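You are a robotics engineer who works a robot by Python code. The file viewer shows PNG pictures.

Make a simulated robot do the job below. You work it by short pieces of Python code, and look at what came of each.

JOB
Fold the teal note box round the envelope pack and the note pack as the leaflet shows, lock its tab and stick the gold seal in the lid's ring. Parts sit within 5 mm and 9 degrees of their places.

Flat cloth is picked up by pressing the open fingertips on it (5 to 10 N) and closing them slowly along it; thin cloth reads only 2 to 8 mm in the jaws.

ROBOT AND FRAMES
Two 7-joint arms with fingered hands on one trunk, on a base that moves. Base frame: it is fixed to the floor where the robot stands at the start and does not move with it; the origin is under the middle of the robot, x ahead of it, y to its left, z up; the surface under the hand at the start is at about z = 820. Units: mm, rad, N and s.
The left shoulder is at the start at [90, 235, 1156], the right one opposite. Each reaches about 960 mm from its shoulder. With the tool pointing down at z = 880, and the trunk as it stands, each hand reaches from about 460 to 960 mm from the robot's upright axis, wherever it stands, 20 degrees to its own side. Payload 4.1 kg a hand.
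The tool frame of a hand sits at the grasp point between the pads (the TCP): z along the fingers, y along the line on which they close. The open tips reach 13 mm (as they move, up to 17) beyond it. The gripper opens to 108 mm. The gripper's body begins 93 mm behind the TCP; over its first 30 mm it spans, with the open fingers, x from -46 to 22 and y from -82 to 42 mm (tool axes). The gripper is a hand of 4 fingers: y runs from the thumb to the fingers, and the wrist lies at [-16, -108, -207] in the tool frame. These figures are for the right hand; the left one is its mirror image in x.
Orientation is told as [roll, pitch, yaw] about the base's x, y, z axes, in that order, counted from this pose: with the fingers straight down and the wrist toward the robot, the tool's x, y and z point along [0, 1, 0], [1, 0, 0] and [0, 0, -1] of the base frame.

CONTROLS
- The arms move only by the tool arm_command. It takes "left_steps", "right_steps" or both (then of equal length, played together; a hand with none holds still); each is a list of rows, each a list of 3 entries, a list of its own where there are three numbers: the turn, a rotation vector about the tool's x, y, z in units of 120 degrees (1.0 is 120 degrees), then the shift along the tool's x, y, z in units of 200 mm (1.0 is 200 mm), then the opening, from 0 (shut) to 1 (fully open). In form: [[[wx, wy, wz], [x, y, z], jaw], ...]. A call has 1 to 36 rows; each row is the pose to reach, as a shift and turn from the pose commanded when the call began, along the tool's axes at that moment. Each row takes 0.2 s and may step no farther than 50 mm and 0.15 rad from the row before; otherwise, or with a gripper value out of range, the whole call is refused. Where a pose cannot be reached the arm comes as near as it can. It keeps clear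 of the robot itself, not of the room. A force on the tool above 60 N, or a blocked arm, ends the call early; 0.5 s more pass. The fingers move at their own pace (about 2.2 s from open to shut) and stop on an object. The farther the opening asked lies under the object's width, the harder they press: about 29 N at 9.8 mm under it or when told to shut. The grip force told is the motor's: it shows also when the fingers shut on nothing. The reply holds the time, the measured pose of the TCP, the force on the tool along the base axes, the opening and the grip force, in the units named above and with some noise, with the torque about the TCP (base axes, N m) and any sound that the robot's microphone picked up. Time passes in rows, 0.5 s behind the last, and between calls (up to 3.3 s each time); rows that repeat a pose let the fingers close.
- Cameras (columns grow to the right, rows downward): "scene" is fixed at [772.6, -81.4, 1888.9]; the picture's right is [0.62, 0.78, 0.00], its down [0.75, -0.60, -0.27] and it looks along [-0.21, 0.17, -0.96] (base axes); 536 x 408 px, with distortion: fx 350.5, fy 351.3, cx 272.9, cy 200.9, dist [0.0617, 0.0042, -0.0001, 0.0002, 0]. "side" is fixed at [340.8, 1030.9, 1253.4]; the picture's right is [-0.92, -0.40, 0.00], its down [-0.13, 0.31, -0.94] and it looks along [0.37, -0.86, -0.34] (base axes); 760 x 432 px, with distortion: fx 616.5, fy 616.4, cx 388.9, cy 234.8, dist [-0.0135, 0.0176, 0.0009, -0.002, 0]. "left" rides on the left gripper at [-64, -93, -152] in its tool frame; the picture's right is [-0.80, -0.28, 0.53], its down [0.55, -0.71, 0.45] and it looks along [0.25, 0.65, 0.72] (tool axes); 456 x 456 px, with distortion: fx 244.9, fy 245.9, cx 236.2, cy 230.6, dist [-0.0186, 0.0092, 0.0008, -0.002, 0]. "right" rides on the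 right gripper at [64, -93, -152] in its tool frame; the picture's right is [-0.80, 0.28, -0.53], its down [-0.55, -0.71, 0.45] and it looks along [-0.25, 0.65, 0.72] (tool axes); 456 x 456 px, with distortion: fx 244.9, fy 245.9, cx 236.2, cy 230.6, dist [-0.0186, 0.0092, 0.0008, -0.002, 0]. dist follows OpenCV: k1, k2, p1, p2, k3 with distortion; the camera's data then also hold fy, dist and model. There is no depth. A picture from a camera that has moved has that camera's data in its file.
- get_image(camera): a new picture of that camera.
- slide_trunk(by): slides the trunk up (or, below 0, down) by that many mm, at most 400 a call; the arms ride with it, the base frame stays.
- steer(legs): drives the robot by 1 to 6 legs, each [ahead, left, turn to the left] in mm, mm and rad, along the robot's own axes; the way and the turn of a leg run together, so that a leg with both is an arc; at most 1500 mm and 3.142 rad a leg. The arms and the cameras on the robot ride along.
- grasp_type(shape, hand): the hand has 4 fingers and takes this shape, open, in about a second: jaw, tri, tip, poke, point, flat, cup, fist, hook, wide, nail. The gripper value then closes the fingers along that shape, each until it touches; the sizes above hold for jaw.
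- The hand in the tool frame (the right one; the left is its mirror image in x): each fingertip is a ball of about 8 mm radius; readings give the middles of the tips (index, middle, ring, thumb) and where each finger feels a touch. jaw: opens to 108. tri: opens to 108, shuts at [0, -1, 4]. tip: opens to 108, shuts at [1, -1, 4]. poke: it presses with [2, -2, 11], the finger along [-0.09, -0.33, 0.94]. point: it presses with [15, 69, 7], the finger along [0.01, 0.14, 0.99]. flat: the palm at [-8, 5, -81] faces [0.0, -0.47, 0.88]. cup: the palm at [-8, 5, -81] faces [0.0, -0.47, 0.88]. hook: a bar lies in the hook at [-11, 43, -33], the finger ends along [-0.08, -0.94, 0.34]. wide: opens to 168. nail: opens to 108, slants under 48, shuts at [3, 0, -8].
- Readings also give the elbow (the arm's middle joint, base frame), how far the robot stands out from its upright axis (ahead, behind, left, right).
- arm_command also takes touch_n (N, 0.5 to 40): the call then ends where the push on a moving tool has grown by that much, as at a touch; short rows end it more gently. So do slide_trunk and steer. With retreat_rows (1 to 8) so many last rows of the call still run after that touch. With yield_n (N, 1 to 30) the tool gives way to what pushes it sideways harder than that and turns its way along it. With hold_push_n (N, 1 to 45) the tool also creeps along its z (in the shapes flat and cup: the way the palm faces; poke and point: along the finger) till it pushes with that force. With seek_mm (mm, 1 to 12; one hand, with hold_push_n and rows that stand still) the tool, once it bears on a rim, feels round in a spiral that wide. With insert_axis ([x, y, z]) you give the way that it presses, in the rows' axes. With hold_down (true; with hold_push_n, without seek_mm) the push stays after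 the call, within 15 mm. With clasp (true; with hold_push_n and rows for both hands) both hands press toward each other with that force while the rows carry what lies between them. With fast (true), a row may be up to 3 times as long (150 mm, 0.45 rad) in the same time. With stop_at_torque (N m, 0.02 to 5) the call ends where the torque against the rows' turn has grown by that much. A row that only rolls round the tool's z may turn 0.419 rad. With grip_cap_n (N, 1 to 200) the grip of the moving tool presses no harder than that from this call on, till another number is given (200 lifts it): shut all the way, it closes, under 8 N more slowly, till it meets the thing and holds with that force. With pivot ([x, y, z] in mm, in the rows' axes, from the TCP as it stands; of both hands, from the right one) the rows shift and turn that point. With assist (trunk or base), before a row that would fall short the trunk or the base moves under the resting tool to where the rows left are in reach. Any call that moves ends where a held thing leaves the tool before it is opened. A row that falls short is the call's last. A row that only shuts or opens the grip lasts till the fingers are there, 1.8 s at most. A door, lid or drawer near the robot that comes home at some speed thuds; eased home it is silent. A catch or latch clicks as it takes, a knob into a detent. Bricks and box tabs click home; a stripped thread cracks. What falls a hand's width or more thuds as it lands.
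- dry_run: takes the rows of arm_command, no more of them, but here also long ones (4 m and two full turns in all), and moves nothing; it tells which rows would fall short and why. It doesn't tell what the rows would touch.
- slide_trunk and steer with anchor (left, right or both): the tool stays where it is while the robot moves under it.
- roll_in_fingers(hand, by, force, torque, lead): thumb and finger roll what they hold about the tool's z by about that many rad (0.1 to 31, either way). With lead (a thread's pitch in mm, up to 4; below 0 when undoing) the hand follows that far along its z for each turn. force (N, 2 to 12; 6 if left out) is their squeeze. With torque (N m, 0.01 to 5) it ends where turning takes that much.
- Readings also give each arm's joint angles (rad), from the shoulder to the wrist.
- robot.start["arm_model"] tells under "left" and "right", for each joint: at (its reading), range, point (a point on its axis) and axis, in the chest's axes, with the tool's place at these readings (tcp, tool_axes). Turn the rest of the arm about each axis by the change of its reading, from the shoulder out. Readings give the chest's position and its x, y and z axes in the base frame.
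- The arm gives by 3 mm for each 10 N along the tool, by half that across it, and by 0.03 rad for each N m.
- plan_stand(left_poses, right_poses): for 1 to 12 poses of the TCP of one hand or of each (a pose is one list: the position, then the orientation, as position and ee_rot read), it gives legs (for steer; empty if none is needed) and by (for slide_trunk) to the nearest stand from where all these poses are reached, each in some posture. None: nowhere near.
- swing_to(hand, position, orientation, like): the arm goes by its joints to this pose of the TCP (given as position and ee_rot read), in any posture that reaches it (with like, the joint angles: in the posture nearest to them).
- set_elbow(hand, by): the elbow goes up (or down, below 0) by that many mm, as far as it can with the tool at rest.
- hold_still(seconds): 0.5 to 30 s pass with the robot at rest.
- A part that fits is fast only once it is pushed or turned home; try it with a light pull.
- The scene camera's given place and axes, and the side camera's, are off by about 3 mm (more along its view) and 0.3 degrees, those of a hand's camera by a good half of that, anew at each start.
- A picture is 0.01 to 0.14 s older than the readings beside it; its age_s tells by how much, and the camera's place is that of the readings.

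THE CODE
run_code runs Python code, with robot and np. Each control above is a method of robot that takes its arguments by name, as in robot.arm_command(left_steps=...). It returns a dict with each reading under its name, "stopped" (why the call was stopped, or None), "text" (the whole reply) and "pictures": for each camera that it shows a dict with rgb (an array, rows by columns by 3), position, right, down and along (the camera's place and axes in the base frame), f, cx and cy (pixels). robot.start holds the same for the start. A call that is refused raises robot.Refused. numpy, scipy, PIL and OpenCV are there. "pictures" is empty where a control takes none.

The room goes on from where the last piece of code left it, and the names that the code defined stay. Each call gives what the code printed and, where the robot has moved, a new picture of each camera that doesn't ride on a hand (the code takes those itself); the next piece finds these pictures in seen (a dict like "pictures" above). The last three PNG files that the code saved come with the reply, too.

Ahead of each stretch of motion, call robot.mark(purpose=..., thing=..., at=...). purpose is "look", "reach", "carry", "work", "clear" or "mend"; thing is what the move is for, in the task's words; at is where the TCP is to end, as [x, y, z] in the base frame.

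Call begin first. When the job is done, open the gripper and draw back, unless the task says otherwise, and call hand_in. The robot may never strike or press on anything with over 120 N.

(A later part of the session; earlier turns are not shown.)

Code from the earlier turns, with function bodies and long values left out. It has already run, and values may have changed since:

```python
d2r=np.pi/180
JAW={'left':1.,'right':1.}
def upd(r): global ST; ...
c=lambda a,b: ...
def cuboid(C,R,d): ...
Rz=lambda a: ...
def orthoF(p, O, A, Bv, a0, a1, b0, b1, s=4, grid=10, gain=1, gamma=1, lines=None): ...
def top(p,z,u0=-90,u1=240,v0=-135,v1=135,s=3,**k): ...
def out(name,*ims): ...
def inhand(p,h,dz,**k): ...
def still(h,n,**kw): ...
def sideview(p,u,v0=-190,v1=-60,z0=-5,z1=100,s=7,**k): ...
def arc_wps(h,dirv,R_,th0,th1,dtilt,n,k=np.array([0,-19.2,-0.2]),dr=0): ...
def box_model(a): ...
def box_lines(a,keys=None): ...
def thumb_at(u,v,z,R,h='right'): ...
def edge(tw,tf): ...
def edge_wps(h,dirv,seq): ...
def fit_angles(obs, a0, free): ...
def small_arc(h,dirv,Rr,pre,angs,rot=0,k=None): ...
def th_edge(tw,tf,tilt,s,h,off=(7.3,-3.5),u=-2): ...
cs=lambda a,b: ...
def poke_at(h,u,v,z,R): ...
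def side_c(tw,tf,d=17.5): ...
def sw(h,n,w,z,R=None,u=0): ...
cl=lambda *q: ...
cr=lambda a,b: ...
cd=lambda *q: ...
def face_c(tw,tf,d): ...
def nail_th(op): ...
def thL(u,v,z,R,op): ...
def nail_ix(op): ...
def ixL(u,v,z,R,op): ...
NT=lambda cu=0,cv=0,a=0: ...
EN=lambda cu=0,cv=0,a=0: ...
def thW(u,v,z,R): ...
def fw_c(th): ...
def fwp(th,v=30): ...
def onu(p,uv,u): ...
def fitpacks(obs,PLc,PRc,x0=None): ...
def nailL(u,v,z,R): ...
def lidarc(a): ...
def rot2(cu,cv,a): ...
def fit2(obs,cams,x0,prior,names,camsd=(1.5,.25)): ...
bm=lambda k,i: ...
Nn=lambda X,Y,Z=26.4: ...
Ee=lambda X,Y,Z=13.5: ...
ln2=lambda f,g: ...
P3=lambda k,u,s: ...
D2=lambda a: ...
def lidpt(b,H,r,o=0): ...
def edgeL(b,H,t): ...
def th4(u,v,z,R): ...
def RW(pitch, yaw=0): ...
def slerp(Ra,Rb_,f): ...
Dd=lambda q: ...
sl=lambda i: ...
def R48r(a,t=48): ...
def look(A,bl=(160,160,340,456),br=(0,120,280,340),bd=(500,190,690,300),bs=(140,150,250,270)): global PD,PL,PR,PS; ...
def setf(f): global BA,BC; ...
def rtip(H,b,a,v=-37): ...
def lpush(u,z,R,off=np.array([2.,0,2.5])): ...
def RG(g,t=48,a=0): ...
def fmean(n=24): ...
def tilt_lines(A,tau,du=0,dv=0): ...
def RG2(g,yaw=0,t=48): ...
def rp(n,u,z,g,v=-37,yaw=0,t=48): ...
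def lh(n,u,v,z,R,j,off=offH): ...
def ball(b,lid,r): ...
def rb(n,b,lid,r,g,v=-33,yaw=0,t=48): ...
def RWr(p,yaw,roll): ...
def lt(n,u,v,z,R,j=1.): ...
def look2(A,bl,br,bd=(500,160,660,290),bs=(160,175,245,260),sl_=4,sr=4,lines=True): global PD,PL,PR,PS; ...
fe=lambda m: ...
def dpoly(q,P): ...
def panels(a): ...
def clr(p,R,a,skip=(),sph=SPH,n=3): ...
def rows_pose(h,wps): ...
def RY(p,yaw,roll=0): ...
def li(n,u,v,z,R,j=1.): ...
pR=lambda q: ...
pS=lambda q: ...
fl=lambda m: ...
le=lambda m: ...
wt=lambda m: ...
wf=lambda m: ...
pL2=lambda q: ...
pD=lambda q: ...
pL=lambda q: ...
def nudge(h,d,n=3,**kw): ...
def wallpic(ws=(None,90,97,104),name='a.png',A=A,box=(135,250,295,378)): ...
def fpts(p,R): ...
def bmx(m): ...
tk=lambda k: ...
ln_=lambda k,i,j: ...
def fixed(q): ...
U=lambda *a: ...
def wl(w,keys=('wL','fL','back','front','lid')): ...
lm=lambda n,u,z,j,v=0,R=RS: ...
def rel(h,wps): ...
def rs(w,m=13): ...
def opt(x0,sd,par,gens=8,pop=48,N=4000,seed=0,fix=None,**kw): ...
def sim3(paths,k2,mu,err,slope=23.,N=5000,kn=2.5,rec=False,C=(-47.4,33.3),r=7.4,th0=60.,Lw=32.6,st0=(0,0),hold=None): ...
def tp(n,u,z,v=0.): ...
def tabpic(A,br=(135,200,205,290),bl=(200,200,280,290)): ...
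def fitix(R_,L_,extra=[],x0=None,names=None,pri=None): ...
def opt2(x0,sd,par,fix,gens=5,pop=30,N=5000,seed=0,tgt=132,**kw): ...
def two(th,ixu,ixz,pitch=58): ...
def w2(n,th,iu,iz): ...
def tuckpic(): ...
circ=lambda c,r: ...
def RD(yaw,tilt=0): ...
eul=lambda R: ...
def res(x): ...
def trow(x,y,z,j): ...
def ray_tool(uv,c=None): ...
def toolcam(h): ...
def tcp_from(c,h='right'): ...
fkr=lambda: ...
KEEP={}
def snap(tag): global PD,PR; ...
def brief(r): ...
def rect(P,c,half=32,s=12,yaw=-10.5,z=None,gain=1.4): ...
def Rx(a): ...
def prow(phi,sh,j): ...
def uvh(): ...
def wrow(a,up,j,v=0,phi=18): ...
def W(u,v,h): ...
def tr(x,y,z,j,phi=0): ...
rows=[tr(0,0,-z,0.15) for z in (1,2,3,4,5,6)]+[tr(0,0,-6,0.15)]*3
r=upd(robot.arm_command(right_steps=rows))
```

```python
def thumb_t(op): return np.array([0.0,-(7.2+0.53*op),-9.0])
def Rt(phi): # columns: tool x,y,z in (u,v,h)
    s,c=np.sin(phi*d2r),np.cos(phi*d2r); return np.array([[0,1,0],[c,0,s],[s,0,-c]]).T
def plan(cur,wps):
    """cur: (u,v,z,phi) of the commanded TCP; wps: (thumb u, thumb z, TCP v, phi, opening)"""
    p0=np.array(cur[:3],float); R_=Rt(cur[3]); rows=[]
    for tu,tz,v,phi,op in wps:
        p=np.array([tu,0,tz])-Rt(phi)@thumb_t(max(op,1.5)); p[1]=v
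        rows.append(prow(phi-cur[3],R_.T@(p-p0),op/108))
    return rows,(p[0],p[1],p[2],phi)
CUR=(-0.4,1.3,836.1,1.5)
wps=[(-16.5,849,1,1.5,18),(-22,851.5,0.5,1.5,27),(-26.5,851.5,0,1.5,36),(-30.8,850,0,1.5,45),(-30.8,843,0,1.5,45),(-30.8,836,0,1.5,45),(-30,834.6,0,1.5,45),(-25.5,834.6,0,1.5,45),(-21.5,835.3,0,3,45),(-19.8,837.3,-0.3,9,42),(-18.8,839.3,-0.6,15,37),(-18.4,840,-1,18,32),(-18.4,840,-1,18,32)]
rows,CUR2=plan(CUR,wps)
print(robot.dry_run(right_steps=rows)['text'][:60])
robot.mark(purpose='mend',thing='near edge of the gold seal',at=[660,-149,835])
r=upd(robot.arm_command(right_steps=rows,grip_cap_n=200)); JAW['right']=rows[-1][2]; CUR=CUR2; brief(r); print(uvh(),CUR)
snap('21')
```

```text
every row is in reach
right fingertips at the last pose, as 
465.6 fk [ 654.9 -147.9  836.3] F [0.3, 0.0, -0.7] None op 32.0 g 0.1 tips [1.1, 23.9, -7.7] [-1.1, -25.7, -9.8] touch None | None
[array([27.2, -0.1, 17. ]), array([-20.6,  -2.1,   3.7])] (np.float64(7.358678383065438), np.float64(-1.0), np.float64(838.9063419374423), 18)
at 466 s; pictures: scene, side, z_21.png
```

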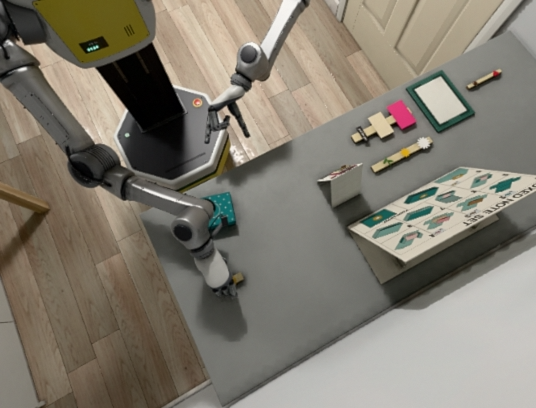

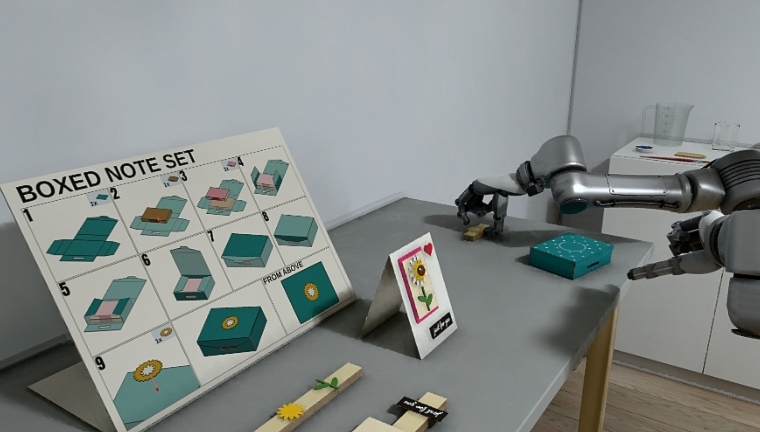

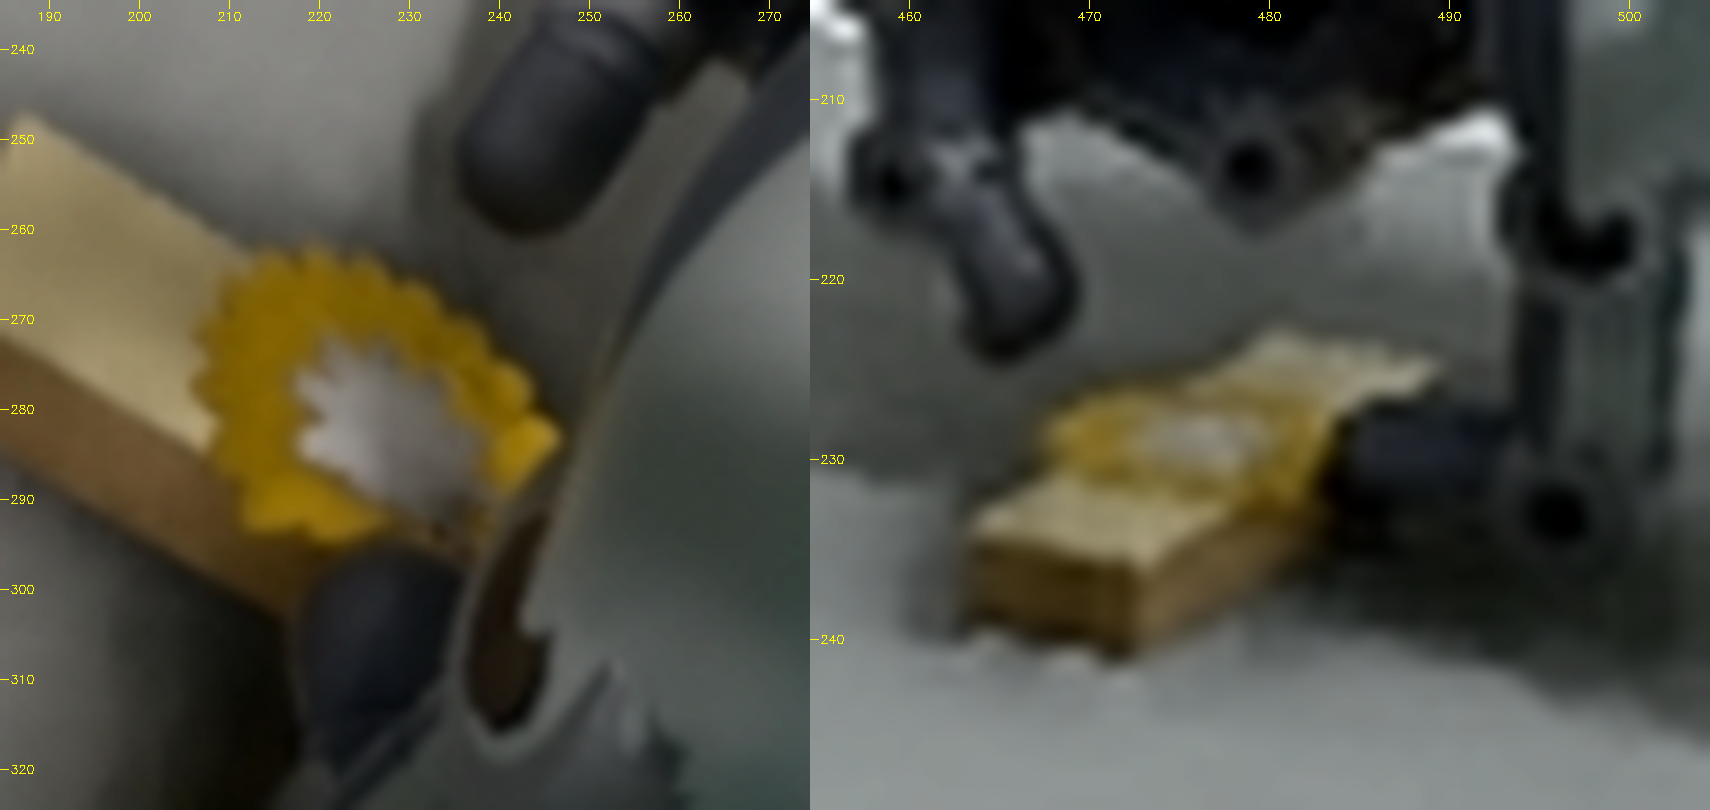

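```python
CUR=(6.8,-1.2,836.3,18)
wps=[(-19.3,839,-1.4,18,27),(-18.7,840,-1.6,18,22),(-18.4,840.8,-1.8,18,17),(-18.4,841.3,-2,18,12),(-18.4,841.4,-2.2,18,7),(-18.4,841.4,-2.3,18,2)]+[(-18.4,841.4,-2.3,18,0)]*4
rows,CUR=plan(CUR,wps)
r=upd(robot.arm_command(right_steps=rows,grip_cap_n=200)); JAW['right']=0; brief(r); print(uvh(),CUR)
snap('22')
```

```text
468.5 fk [ 640.3 -148.7  837.2] F [-1.0, -2.3, 4.7] [0.56, -2.31, 3.67] op 0.2 g 28.7 tips [4.0, 5.9, -8.5] [2.9, -6.3, -10.1] touch [[1.4, 0.9, -5.0], None, None, [-0.4, -0.2, -5.9]] | None
[array([-4.3, -0.7, 13.1]), array([-16.4,  -1.6,  10.8])] (np.float64(-8.015150202845719), np.float64(-2.3), np.float64(835.3110822233713), 18)
at 468 s; pictures: scene, side, z_22.png
```

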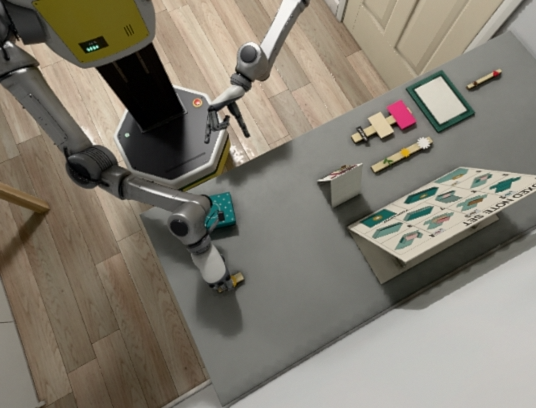

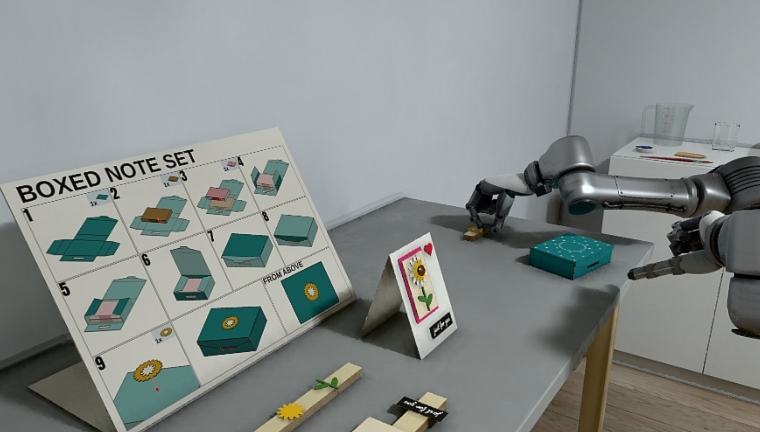

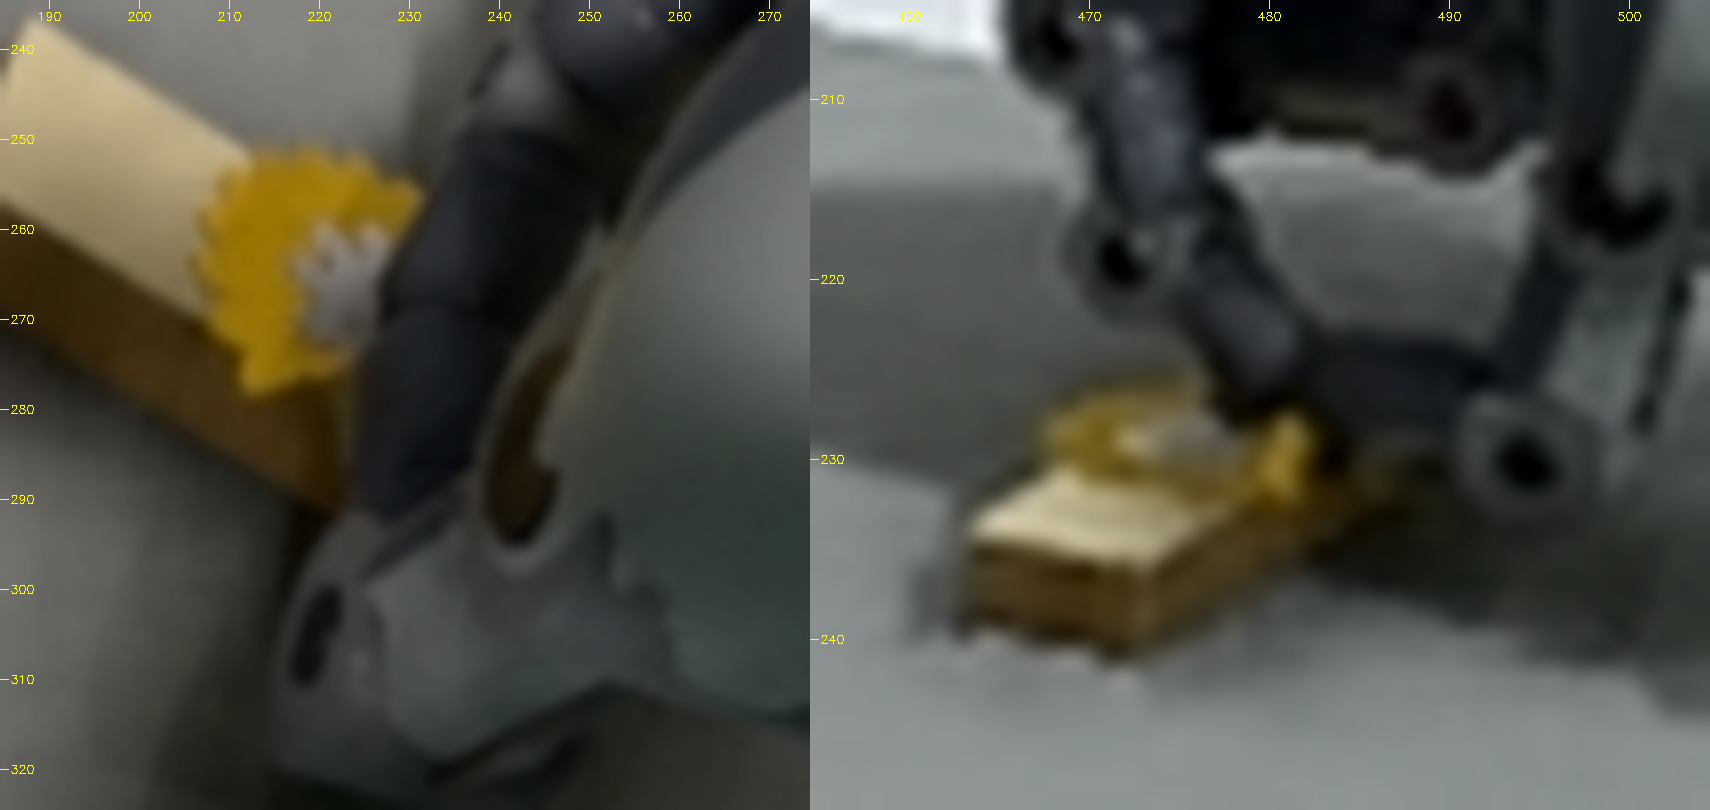

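```python
robot.mark(purpose='work',thing='gold seal (peel it off its batten)',at=[642,-148,848])
rows=[wrow(-0.1*u,u,0,v=-0.1*u) for u in (2.5,5,7.5,10,12,13.5)]
r=upd(robot.arm_command(right_steps=rows)); brief(r); print(uvh())
if r['right_ft_force'][2]<-10 and not r['stopped']:
    rows=[wrow(-0.1*u,u,0) for u in (2,4)]
    r=upd(robot.arm_command(right_steps=rows)); brief(r); print(uvh())
snap('23')
```

```text
470.2 fk [ 639.4 -148.2  839.7] F [8.1, 1.3, -12.4] None op 0.0 g 29.4 tips [3.7, 5.8, -8.2] [3.0, -5.5, -8.6] touch [[2.6, 0.9, -6.0], None, None, [1.9, 1.6, -6.9]] | None
[array([-5.3, -0.6, 15.2]), array([-16.2,  -1.2,  12.2])]
471.2 fk [ 640.  -147.6  841.5] F [7.9, 2.8, -17.8] None op 0.0 g 29.3 tips [3.6, 6.1, -7.4] [2.6, -6.0, -8.2] touch [[2.4, 1.0, -5.7], None, None, [2.4, -0.3, -6.9]] | None
[array([-4.3,  0. , 16.4]), array([-16.1,  -0.9,  13.5])]
at 471 s; pictures: scene, side, z_23.png
```

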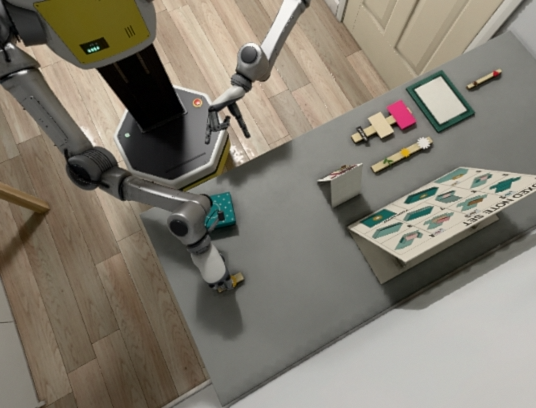

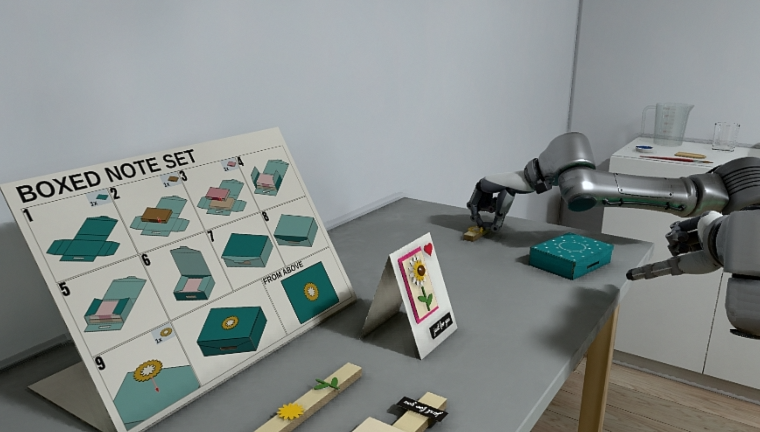

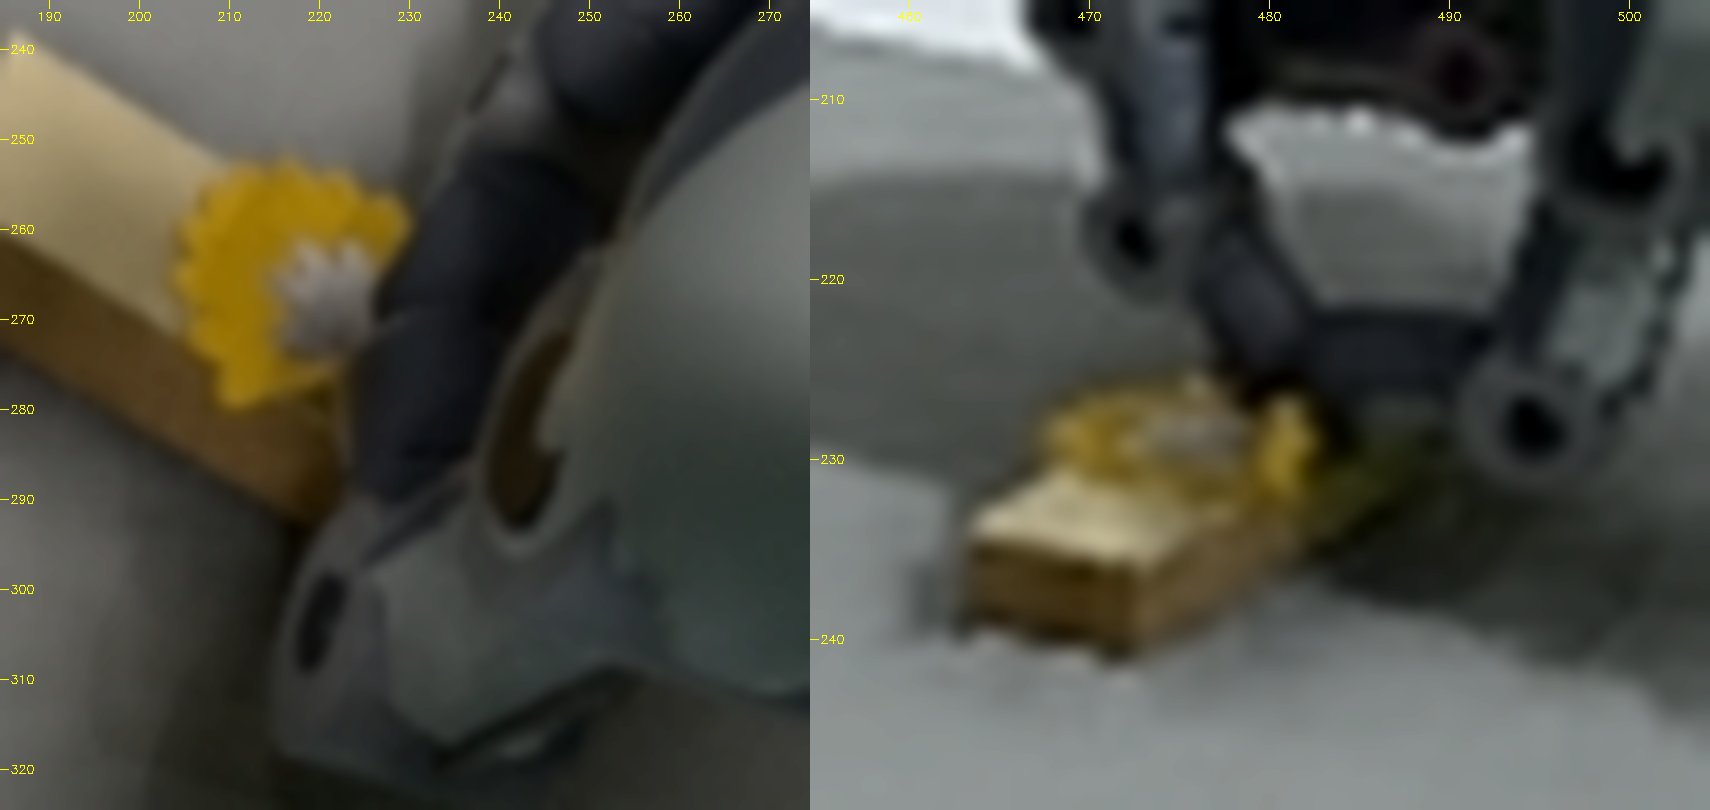

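```python
for k in range(2):
    rows=[wrow(0,u,0) for u in (2,4)]
    r=upd(robot.arm_command(right_steps=rows)); brief(r); print(uvh())
    if r['right_ft_force'][2]>-12 or r['stopped']: break
snap('24')
```

```text
472.1 fk [ 639.8 -149.3  847. ] F [3.2, 0.3, -13.2] None op 0.0 g 28.9 tips [4.0, 3.7, -6.9] [1.9, -5.7, -7.5] touch [[0.5, -0.1, -0.1], None, None, [-0.8, -1.3, 0.7]] | None
[array([-6.3, -1.3, 20.7]), array([-15.5,  -3.3,  18.4])]
473.4 fk [ 639.  -145.4  863.8] F [0.5, -0.4, 0.5] None op 0.0 g 28.7 tips [4.0, 4.0, -7.9] [2.6, -3.9, -8.9] touch None | stopped in row 2 (right hand): the held thing left the tool; the commanded pose is now the measured one
[array([-8. ,  2.3, 38.6]), array([-15.8,   1. ,  37. ])]
at 474 s; pictures: scene, side, z_24.png
```

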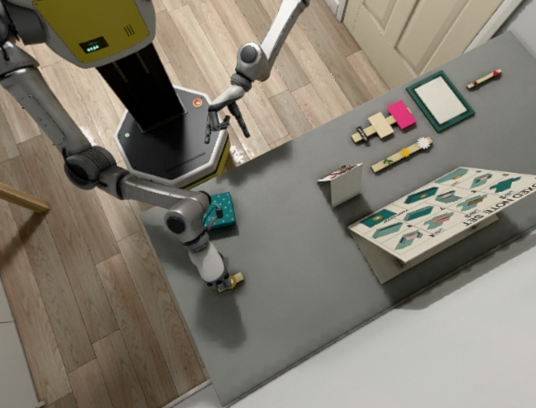

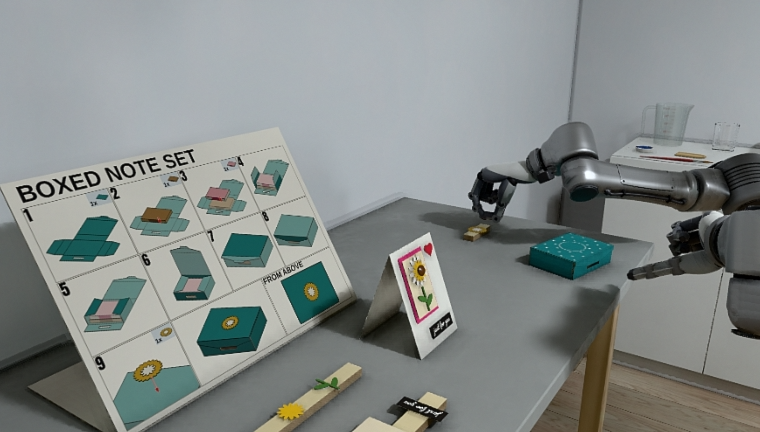

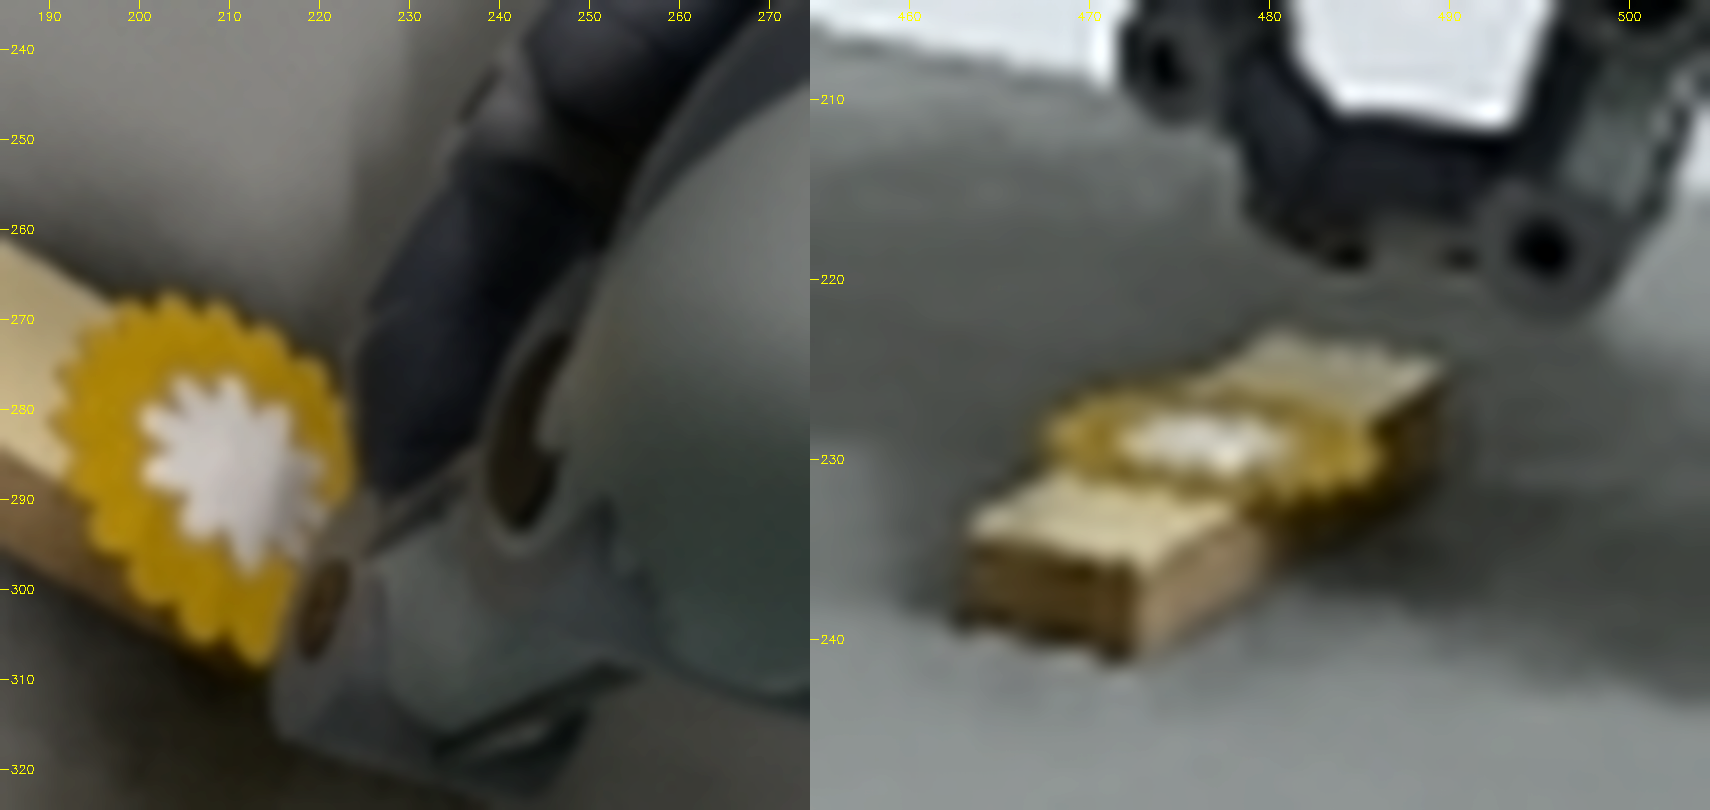

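```python
def plan2(cur,wps):
    p0=np.array(cur[:3],float); R_=Rt(cur[3])
    return [prow(phi-cur[3],R_.T@(np.array([u,v,z])-p0),op/108) for u,v,z,phi,op in wps],tuple(wps[-1][:4])
CUR=(-9.3,-1.2,863.5,18)
wps=[(-7.5,-1,861,15,9),(-5,-0.8,858,11.5,18),(-2.5,-0.5,854,8,27),(-0.5,-0.2,850,4.5,36),(0.7,0,845,2,45),(0.7,0,839,1.5,45),(0.7,0,834,1.5,45),(0.7,0,831.5,1.5,45),(0.7,0,831.5,1.5,45)]
rows,CUR=plan2(CUR,wps)
robot.mark(purpose='mend',thing='gold seal',at=[652.6,-146,824])
r=upd(robot.arm_command(right_steps=rows,grip_cap_n=200)); brief(r); print(uvh())
z0=CUR[2]+(831.3-fkr()[2]); print(z0)
wps=[(0.7,0,z0,1.5,30)]*3+[(0.7,0,z0-d,1.5,30) for d in (1,2,3.5,5,6.5,7.5,7.5,7.5)]
rows,CUR=plan2(CUR,wps)
r=upd(robot.arm_command(right_steps=rows,grip_cap_n=2)); JAW['right']=30/108; brief(r); print(uvh())
snap('25')
```

```text
475.8 fk [ 649.  -147.5  830.5] F [0.2, -0.7, 0.3] None op 44.0 g 0.1 tips [0.3, 30.3, -7.1] [-1.3, -30.9, -8.7] touch None | None
[array([31.1, -1.8,  4.5]), array([-30.2,  -2.9,   4.1])]
832.3
478.6 fk [ 649.2 -148.2  827.3] F [-1.5, -1.8, 5.6] [-1.05, -1.06, 4.81] op 35.5 g 2.5 tips [1.1, 24.8, -7.7] [-0.9, -25.6, -8.8] touch [[1.8, 19.0, -8.4], None, None, [-2.2, -19.5, -8.6]] | None
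[array([25.8, -1.6,  1.8]), array([-24.6,  -3.3,   1.2])]
at 479 s; pictures: scene, side, z_25.png
```

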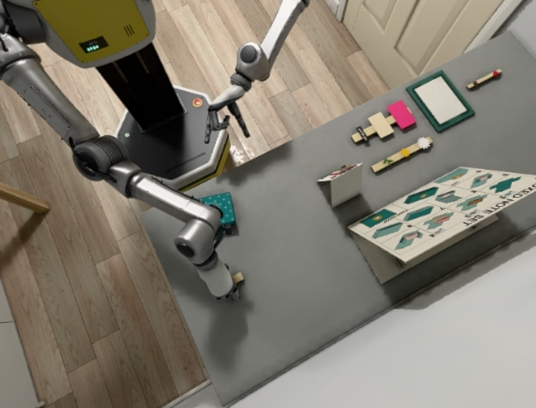

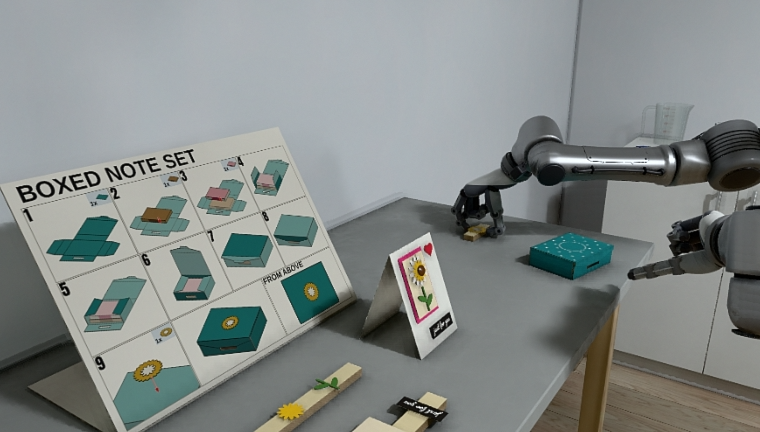

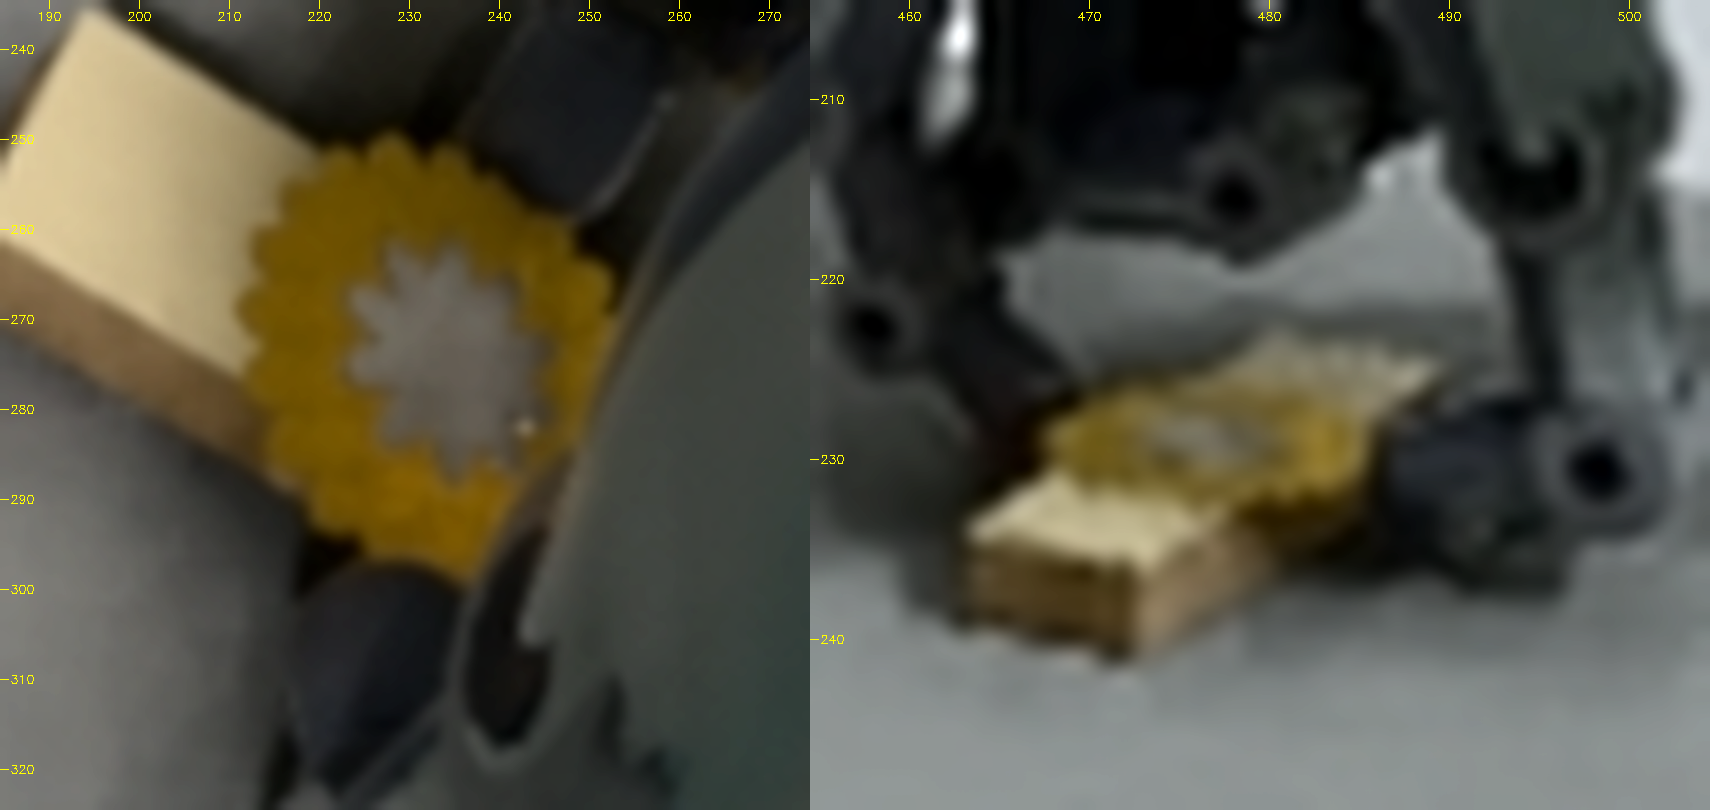

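```python
robot.mark(purpose='carry',thing='gold seal',at=[652.6,-147,828])
z1=CUR[2]
wps=[(0.7,0,z1,1.5,18)]*3+[(0.5,0,z1+d,1.5,18) for d in (1,2,3,3,3,3)]
rows,CUR=plan2(CUR,wps)
r=upd(robot.arm_command(right_steps=rows,grip_cap_n=14)); JAW['right']=18/108; brief(r); print(uvh())
snap('26')
out('a.png',rect(KEEP['25'][0],(652.3,-146.2,834.9)),rect(KEEP['26'][0],(652.3,-146.2,834.9)))
```

```text
480.9 fk [ 648.5 -148.1  829.2] F [-6.4, -2.1, 4.7] [-5.89, -2.0, 4.61] op 28.4 g 14.4 tips [3.1, 16.4, -10.3] [0.0, -25.0, -8.9] touch [[0.7, 12.4, -5.9], None, None, [1.0, -18.2, -8.8]] | None
[array([16.6,  0.4,  6.1]), array([-24.8,  -2.5,   3.1])]
at 481 s; pictures: scene, side, z_26.png, a.png
```

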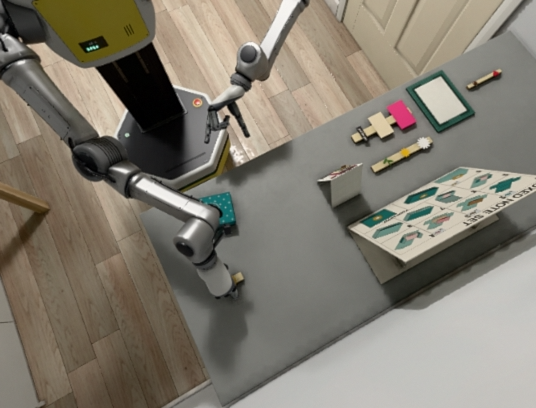

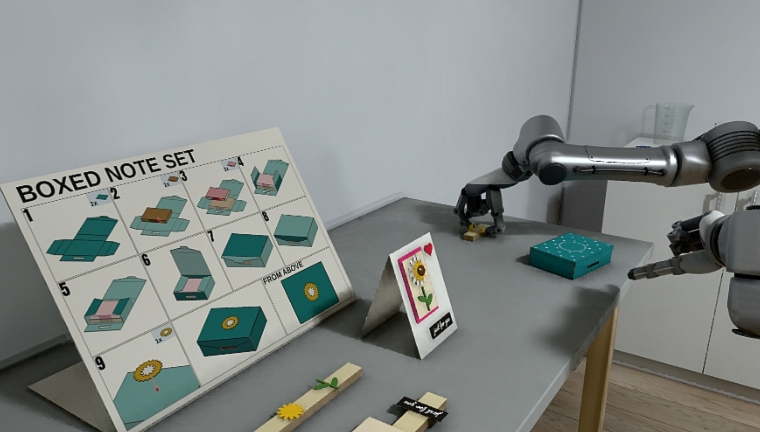

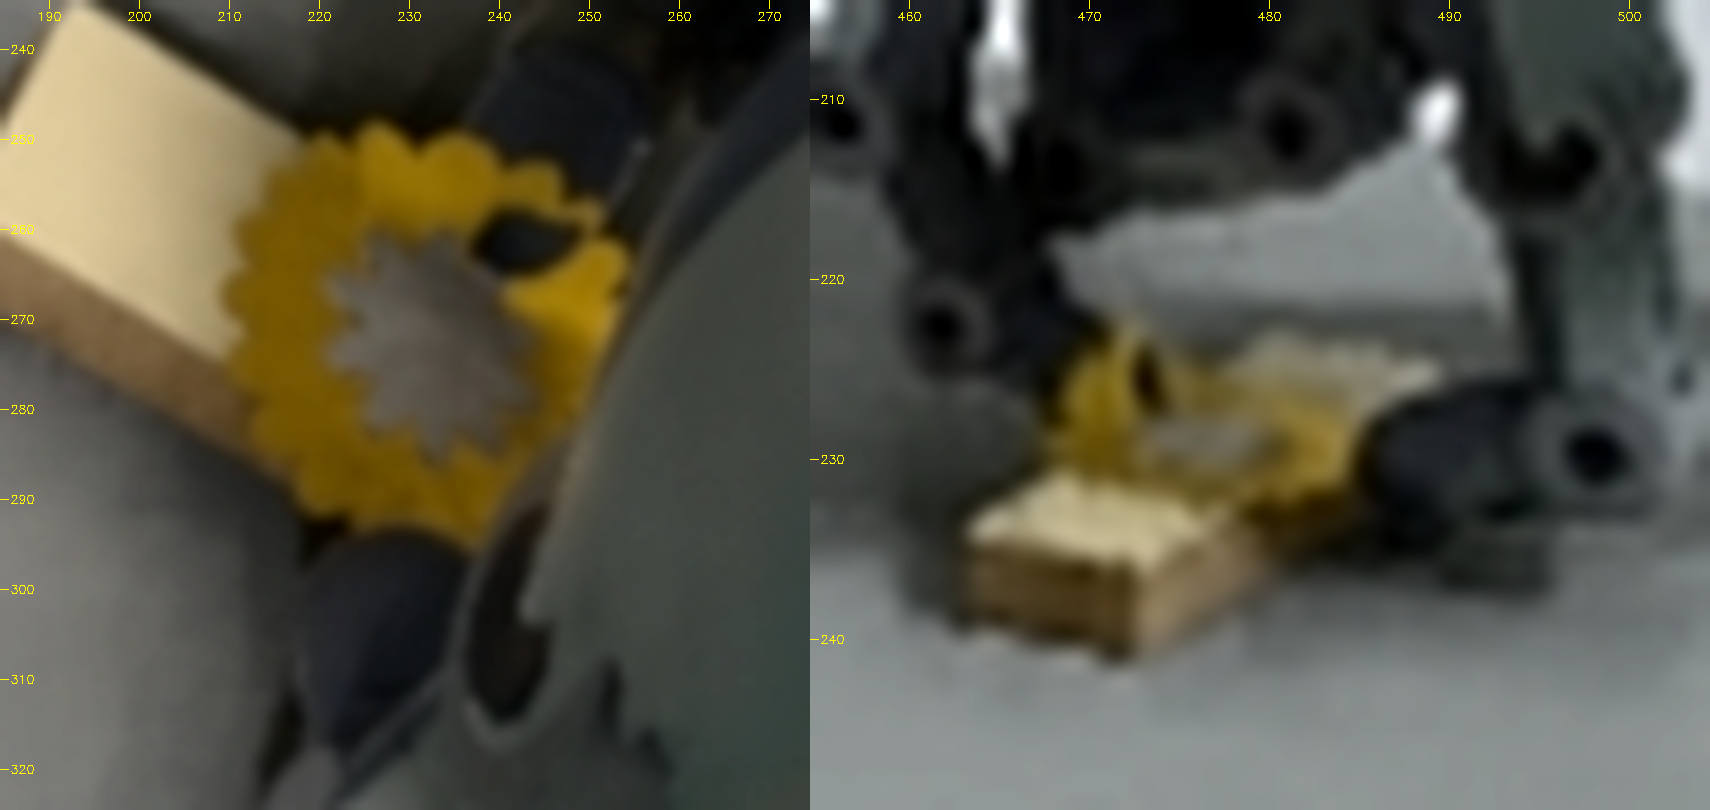

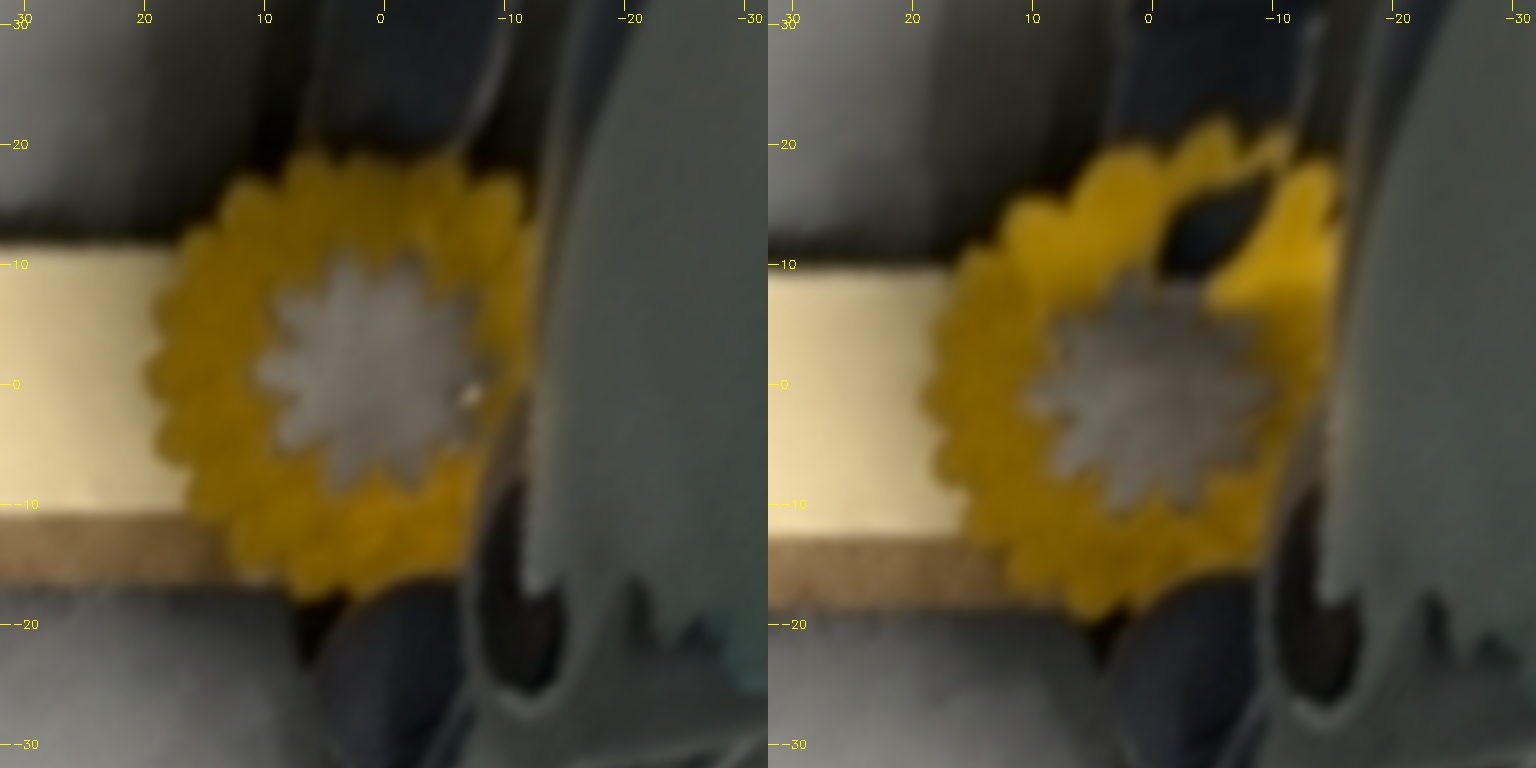

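```python
robot.mark(purpose='work',thing='gold seal (push it loose)',at=[657,-148,824])
u1,z1=CUR[0],CUR[2]
wps=[(u1+1.5,0,z1-1,1.5,23),(u1+3,0,z1-2,1.5,28),(u1+4.5,0,z1-2.5,1.5,32),(u1+6,0,z1-2.5,1.5,32),(u1+7.5,0,z1-2.5,1.5,32),(u1+7.5,0,z1-2.5,1.5,32),(u1+7.5,0,z1-2.5,1.5,32)]
rows,CUR=plan2(CUR,wps)
r=upd(robot.arm_command(right_steps=rows,grip_cap_n=200)); JAW['right']=32/108; brief(r); print(uvh())
snap('27')
out('a.png',rect(KEEP['26'][0],(652.3,-146.2,834.9)),rect(KEEP['27'][0],(652.3,-146.2,834.9)))
```

```text
482.8 fk [ 655.8 -149.8  826.4] F [-7.6, 1.1, 5.0] [-10.86, 0.81, 4.22] op 34.6 g 13.9 tips [2.1, 19.3, -8.5] [-1.6, -32.4, -9.1] touch [[3.4, 12.9, -7.9], None, None, [-2.0, -24.6, -9.4]] | None
[array([27. , -0.9,  1.5]), array([-24.7,  -4.3,   0.4])]
at 483 s; pictures: scene, side, z_27.png, a.png
```

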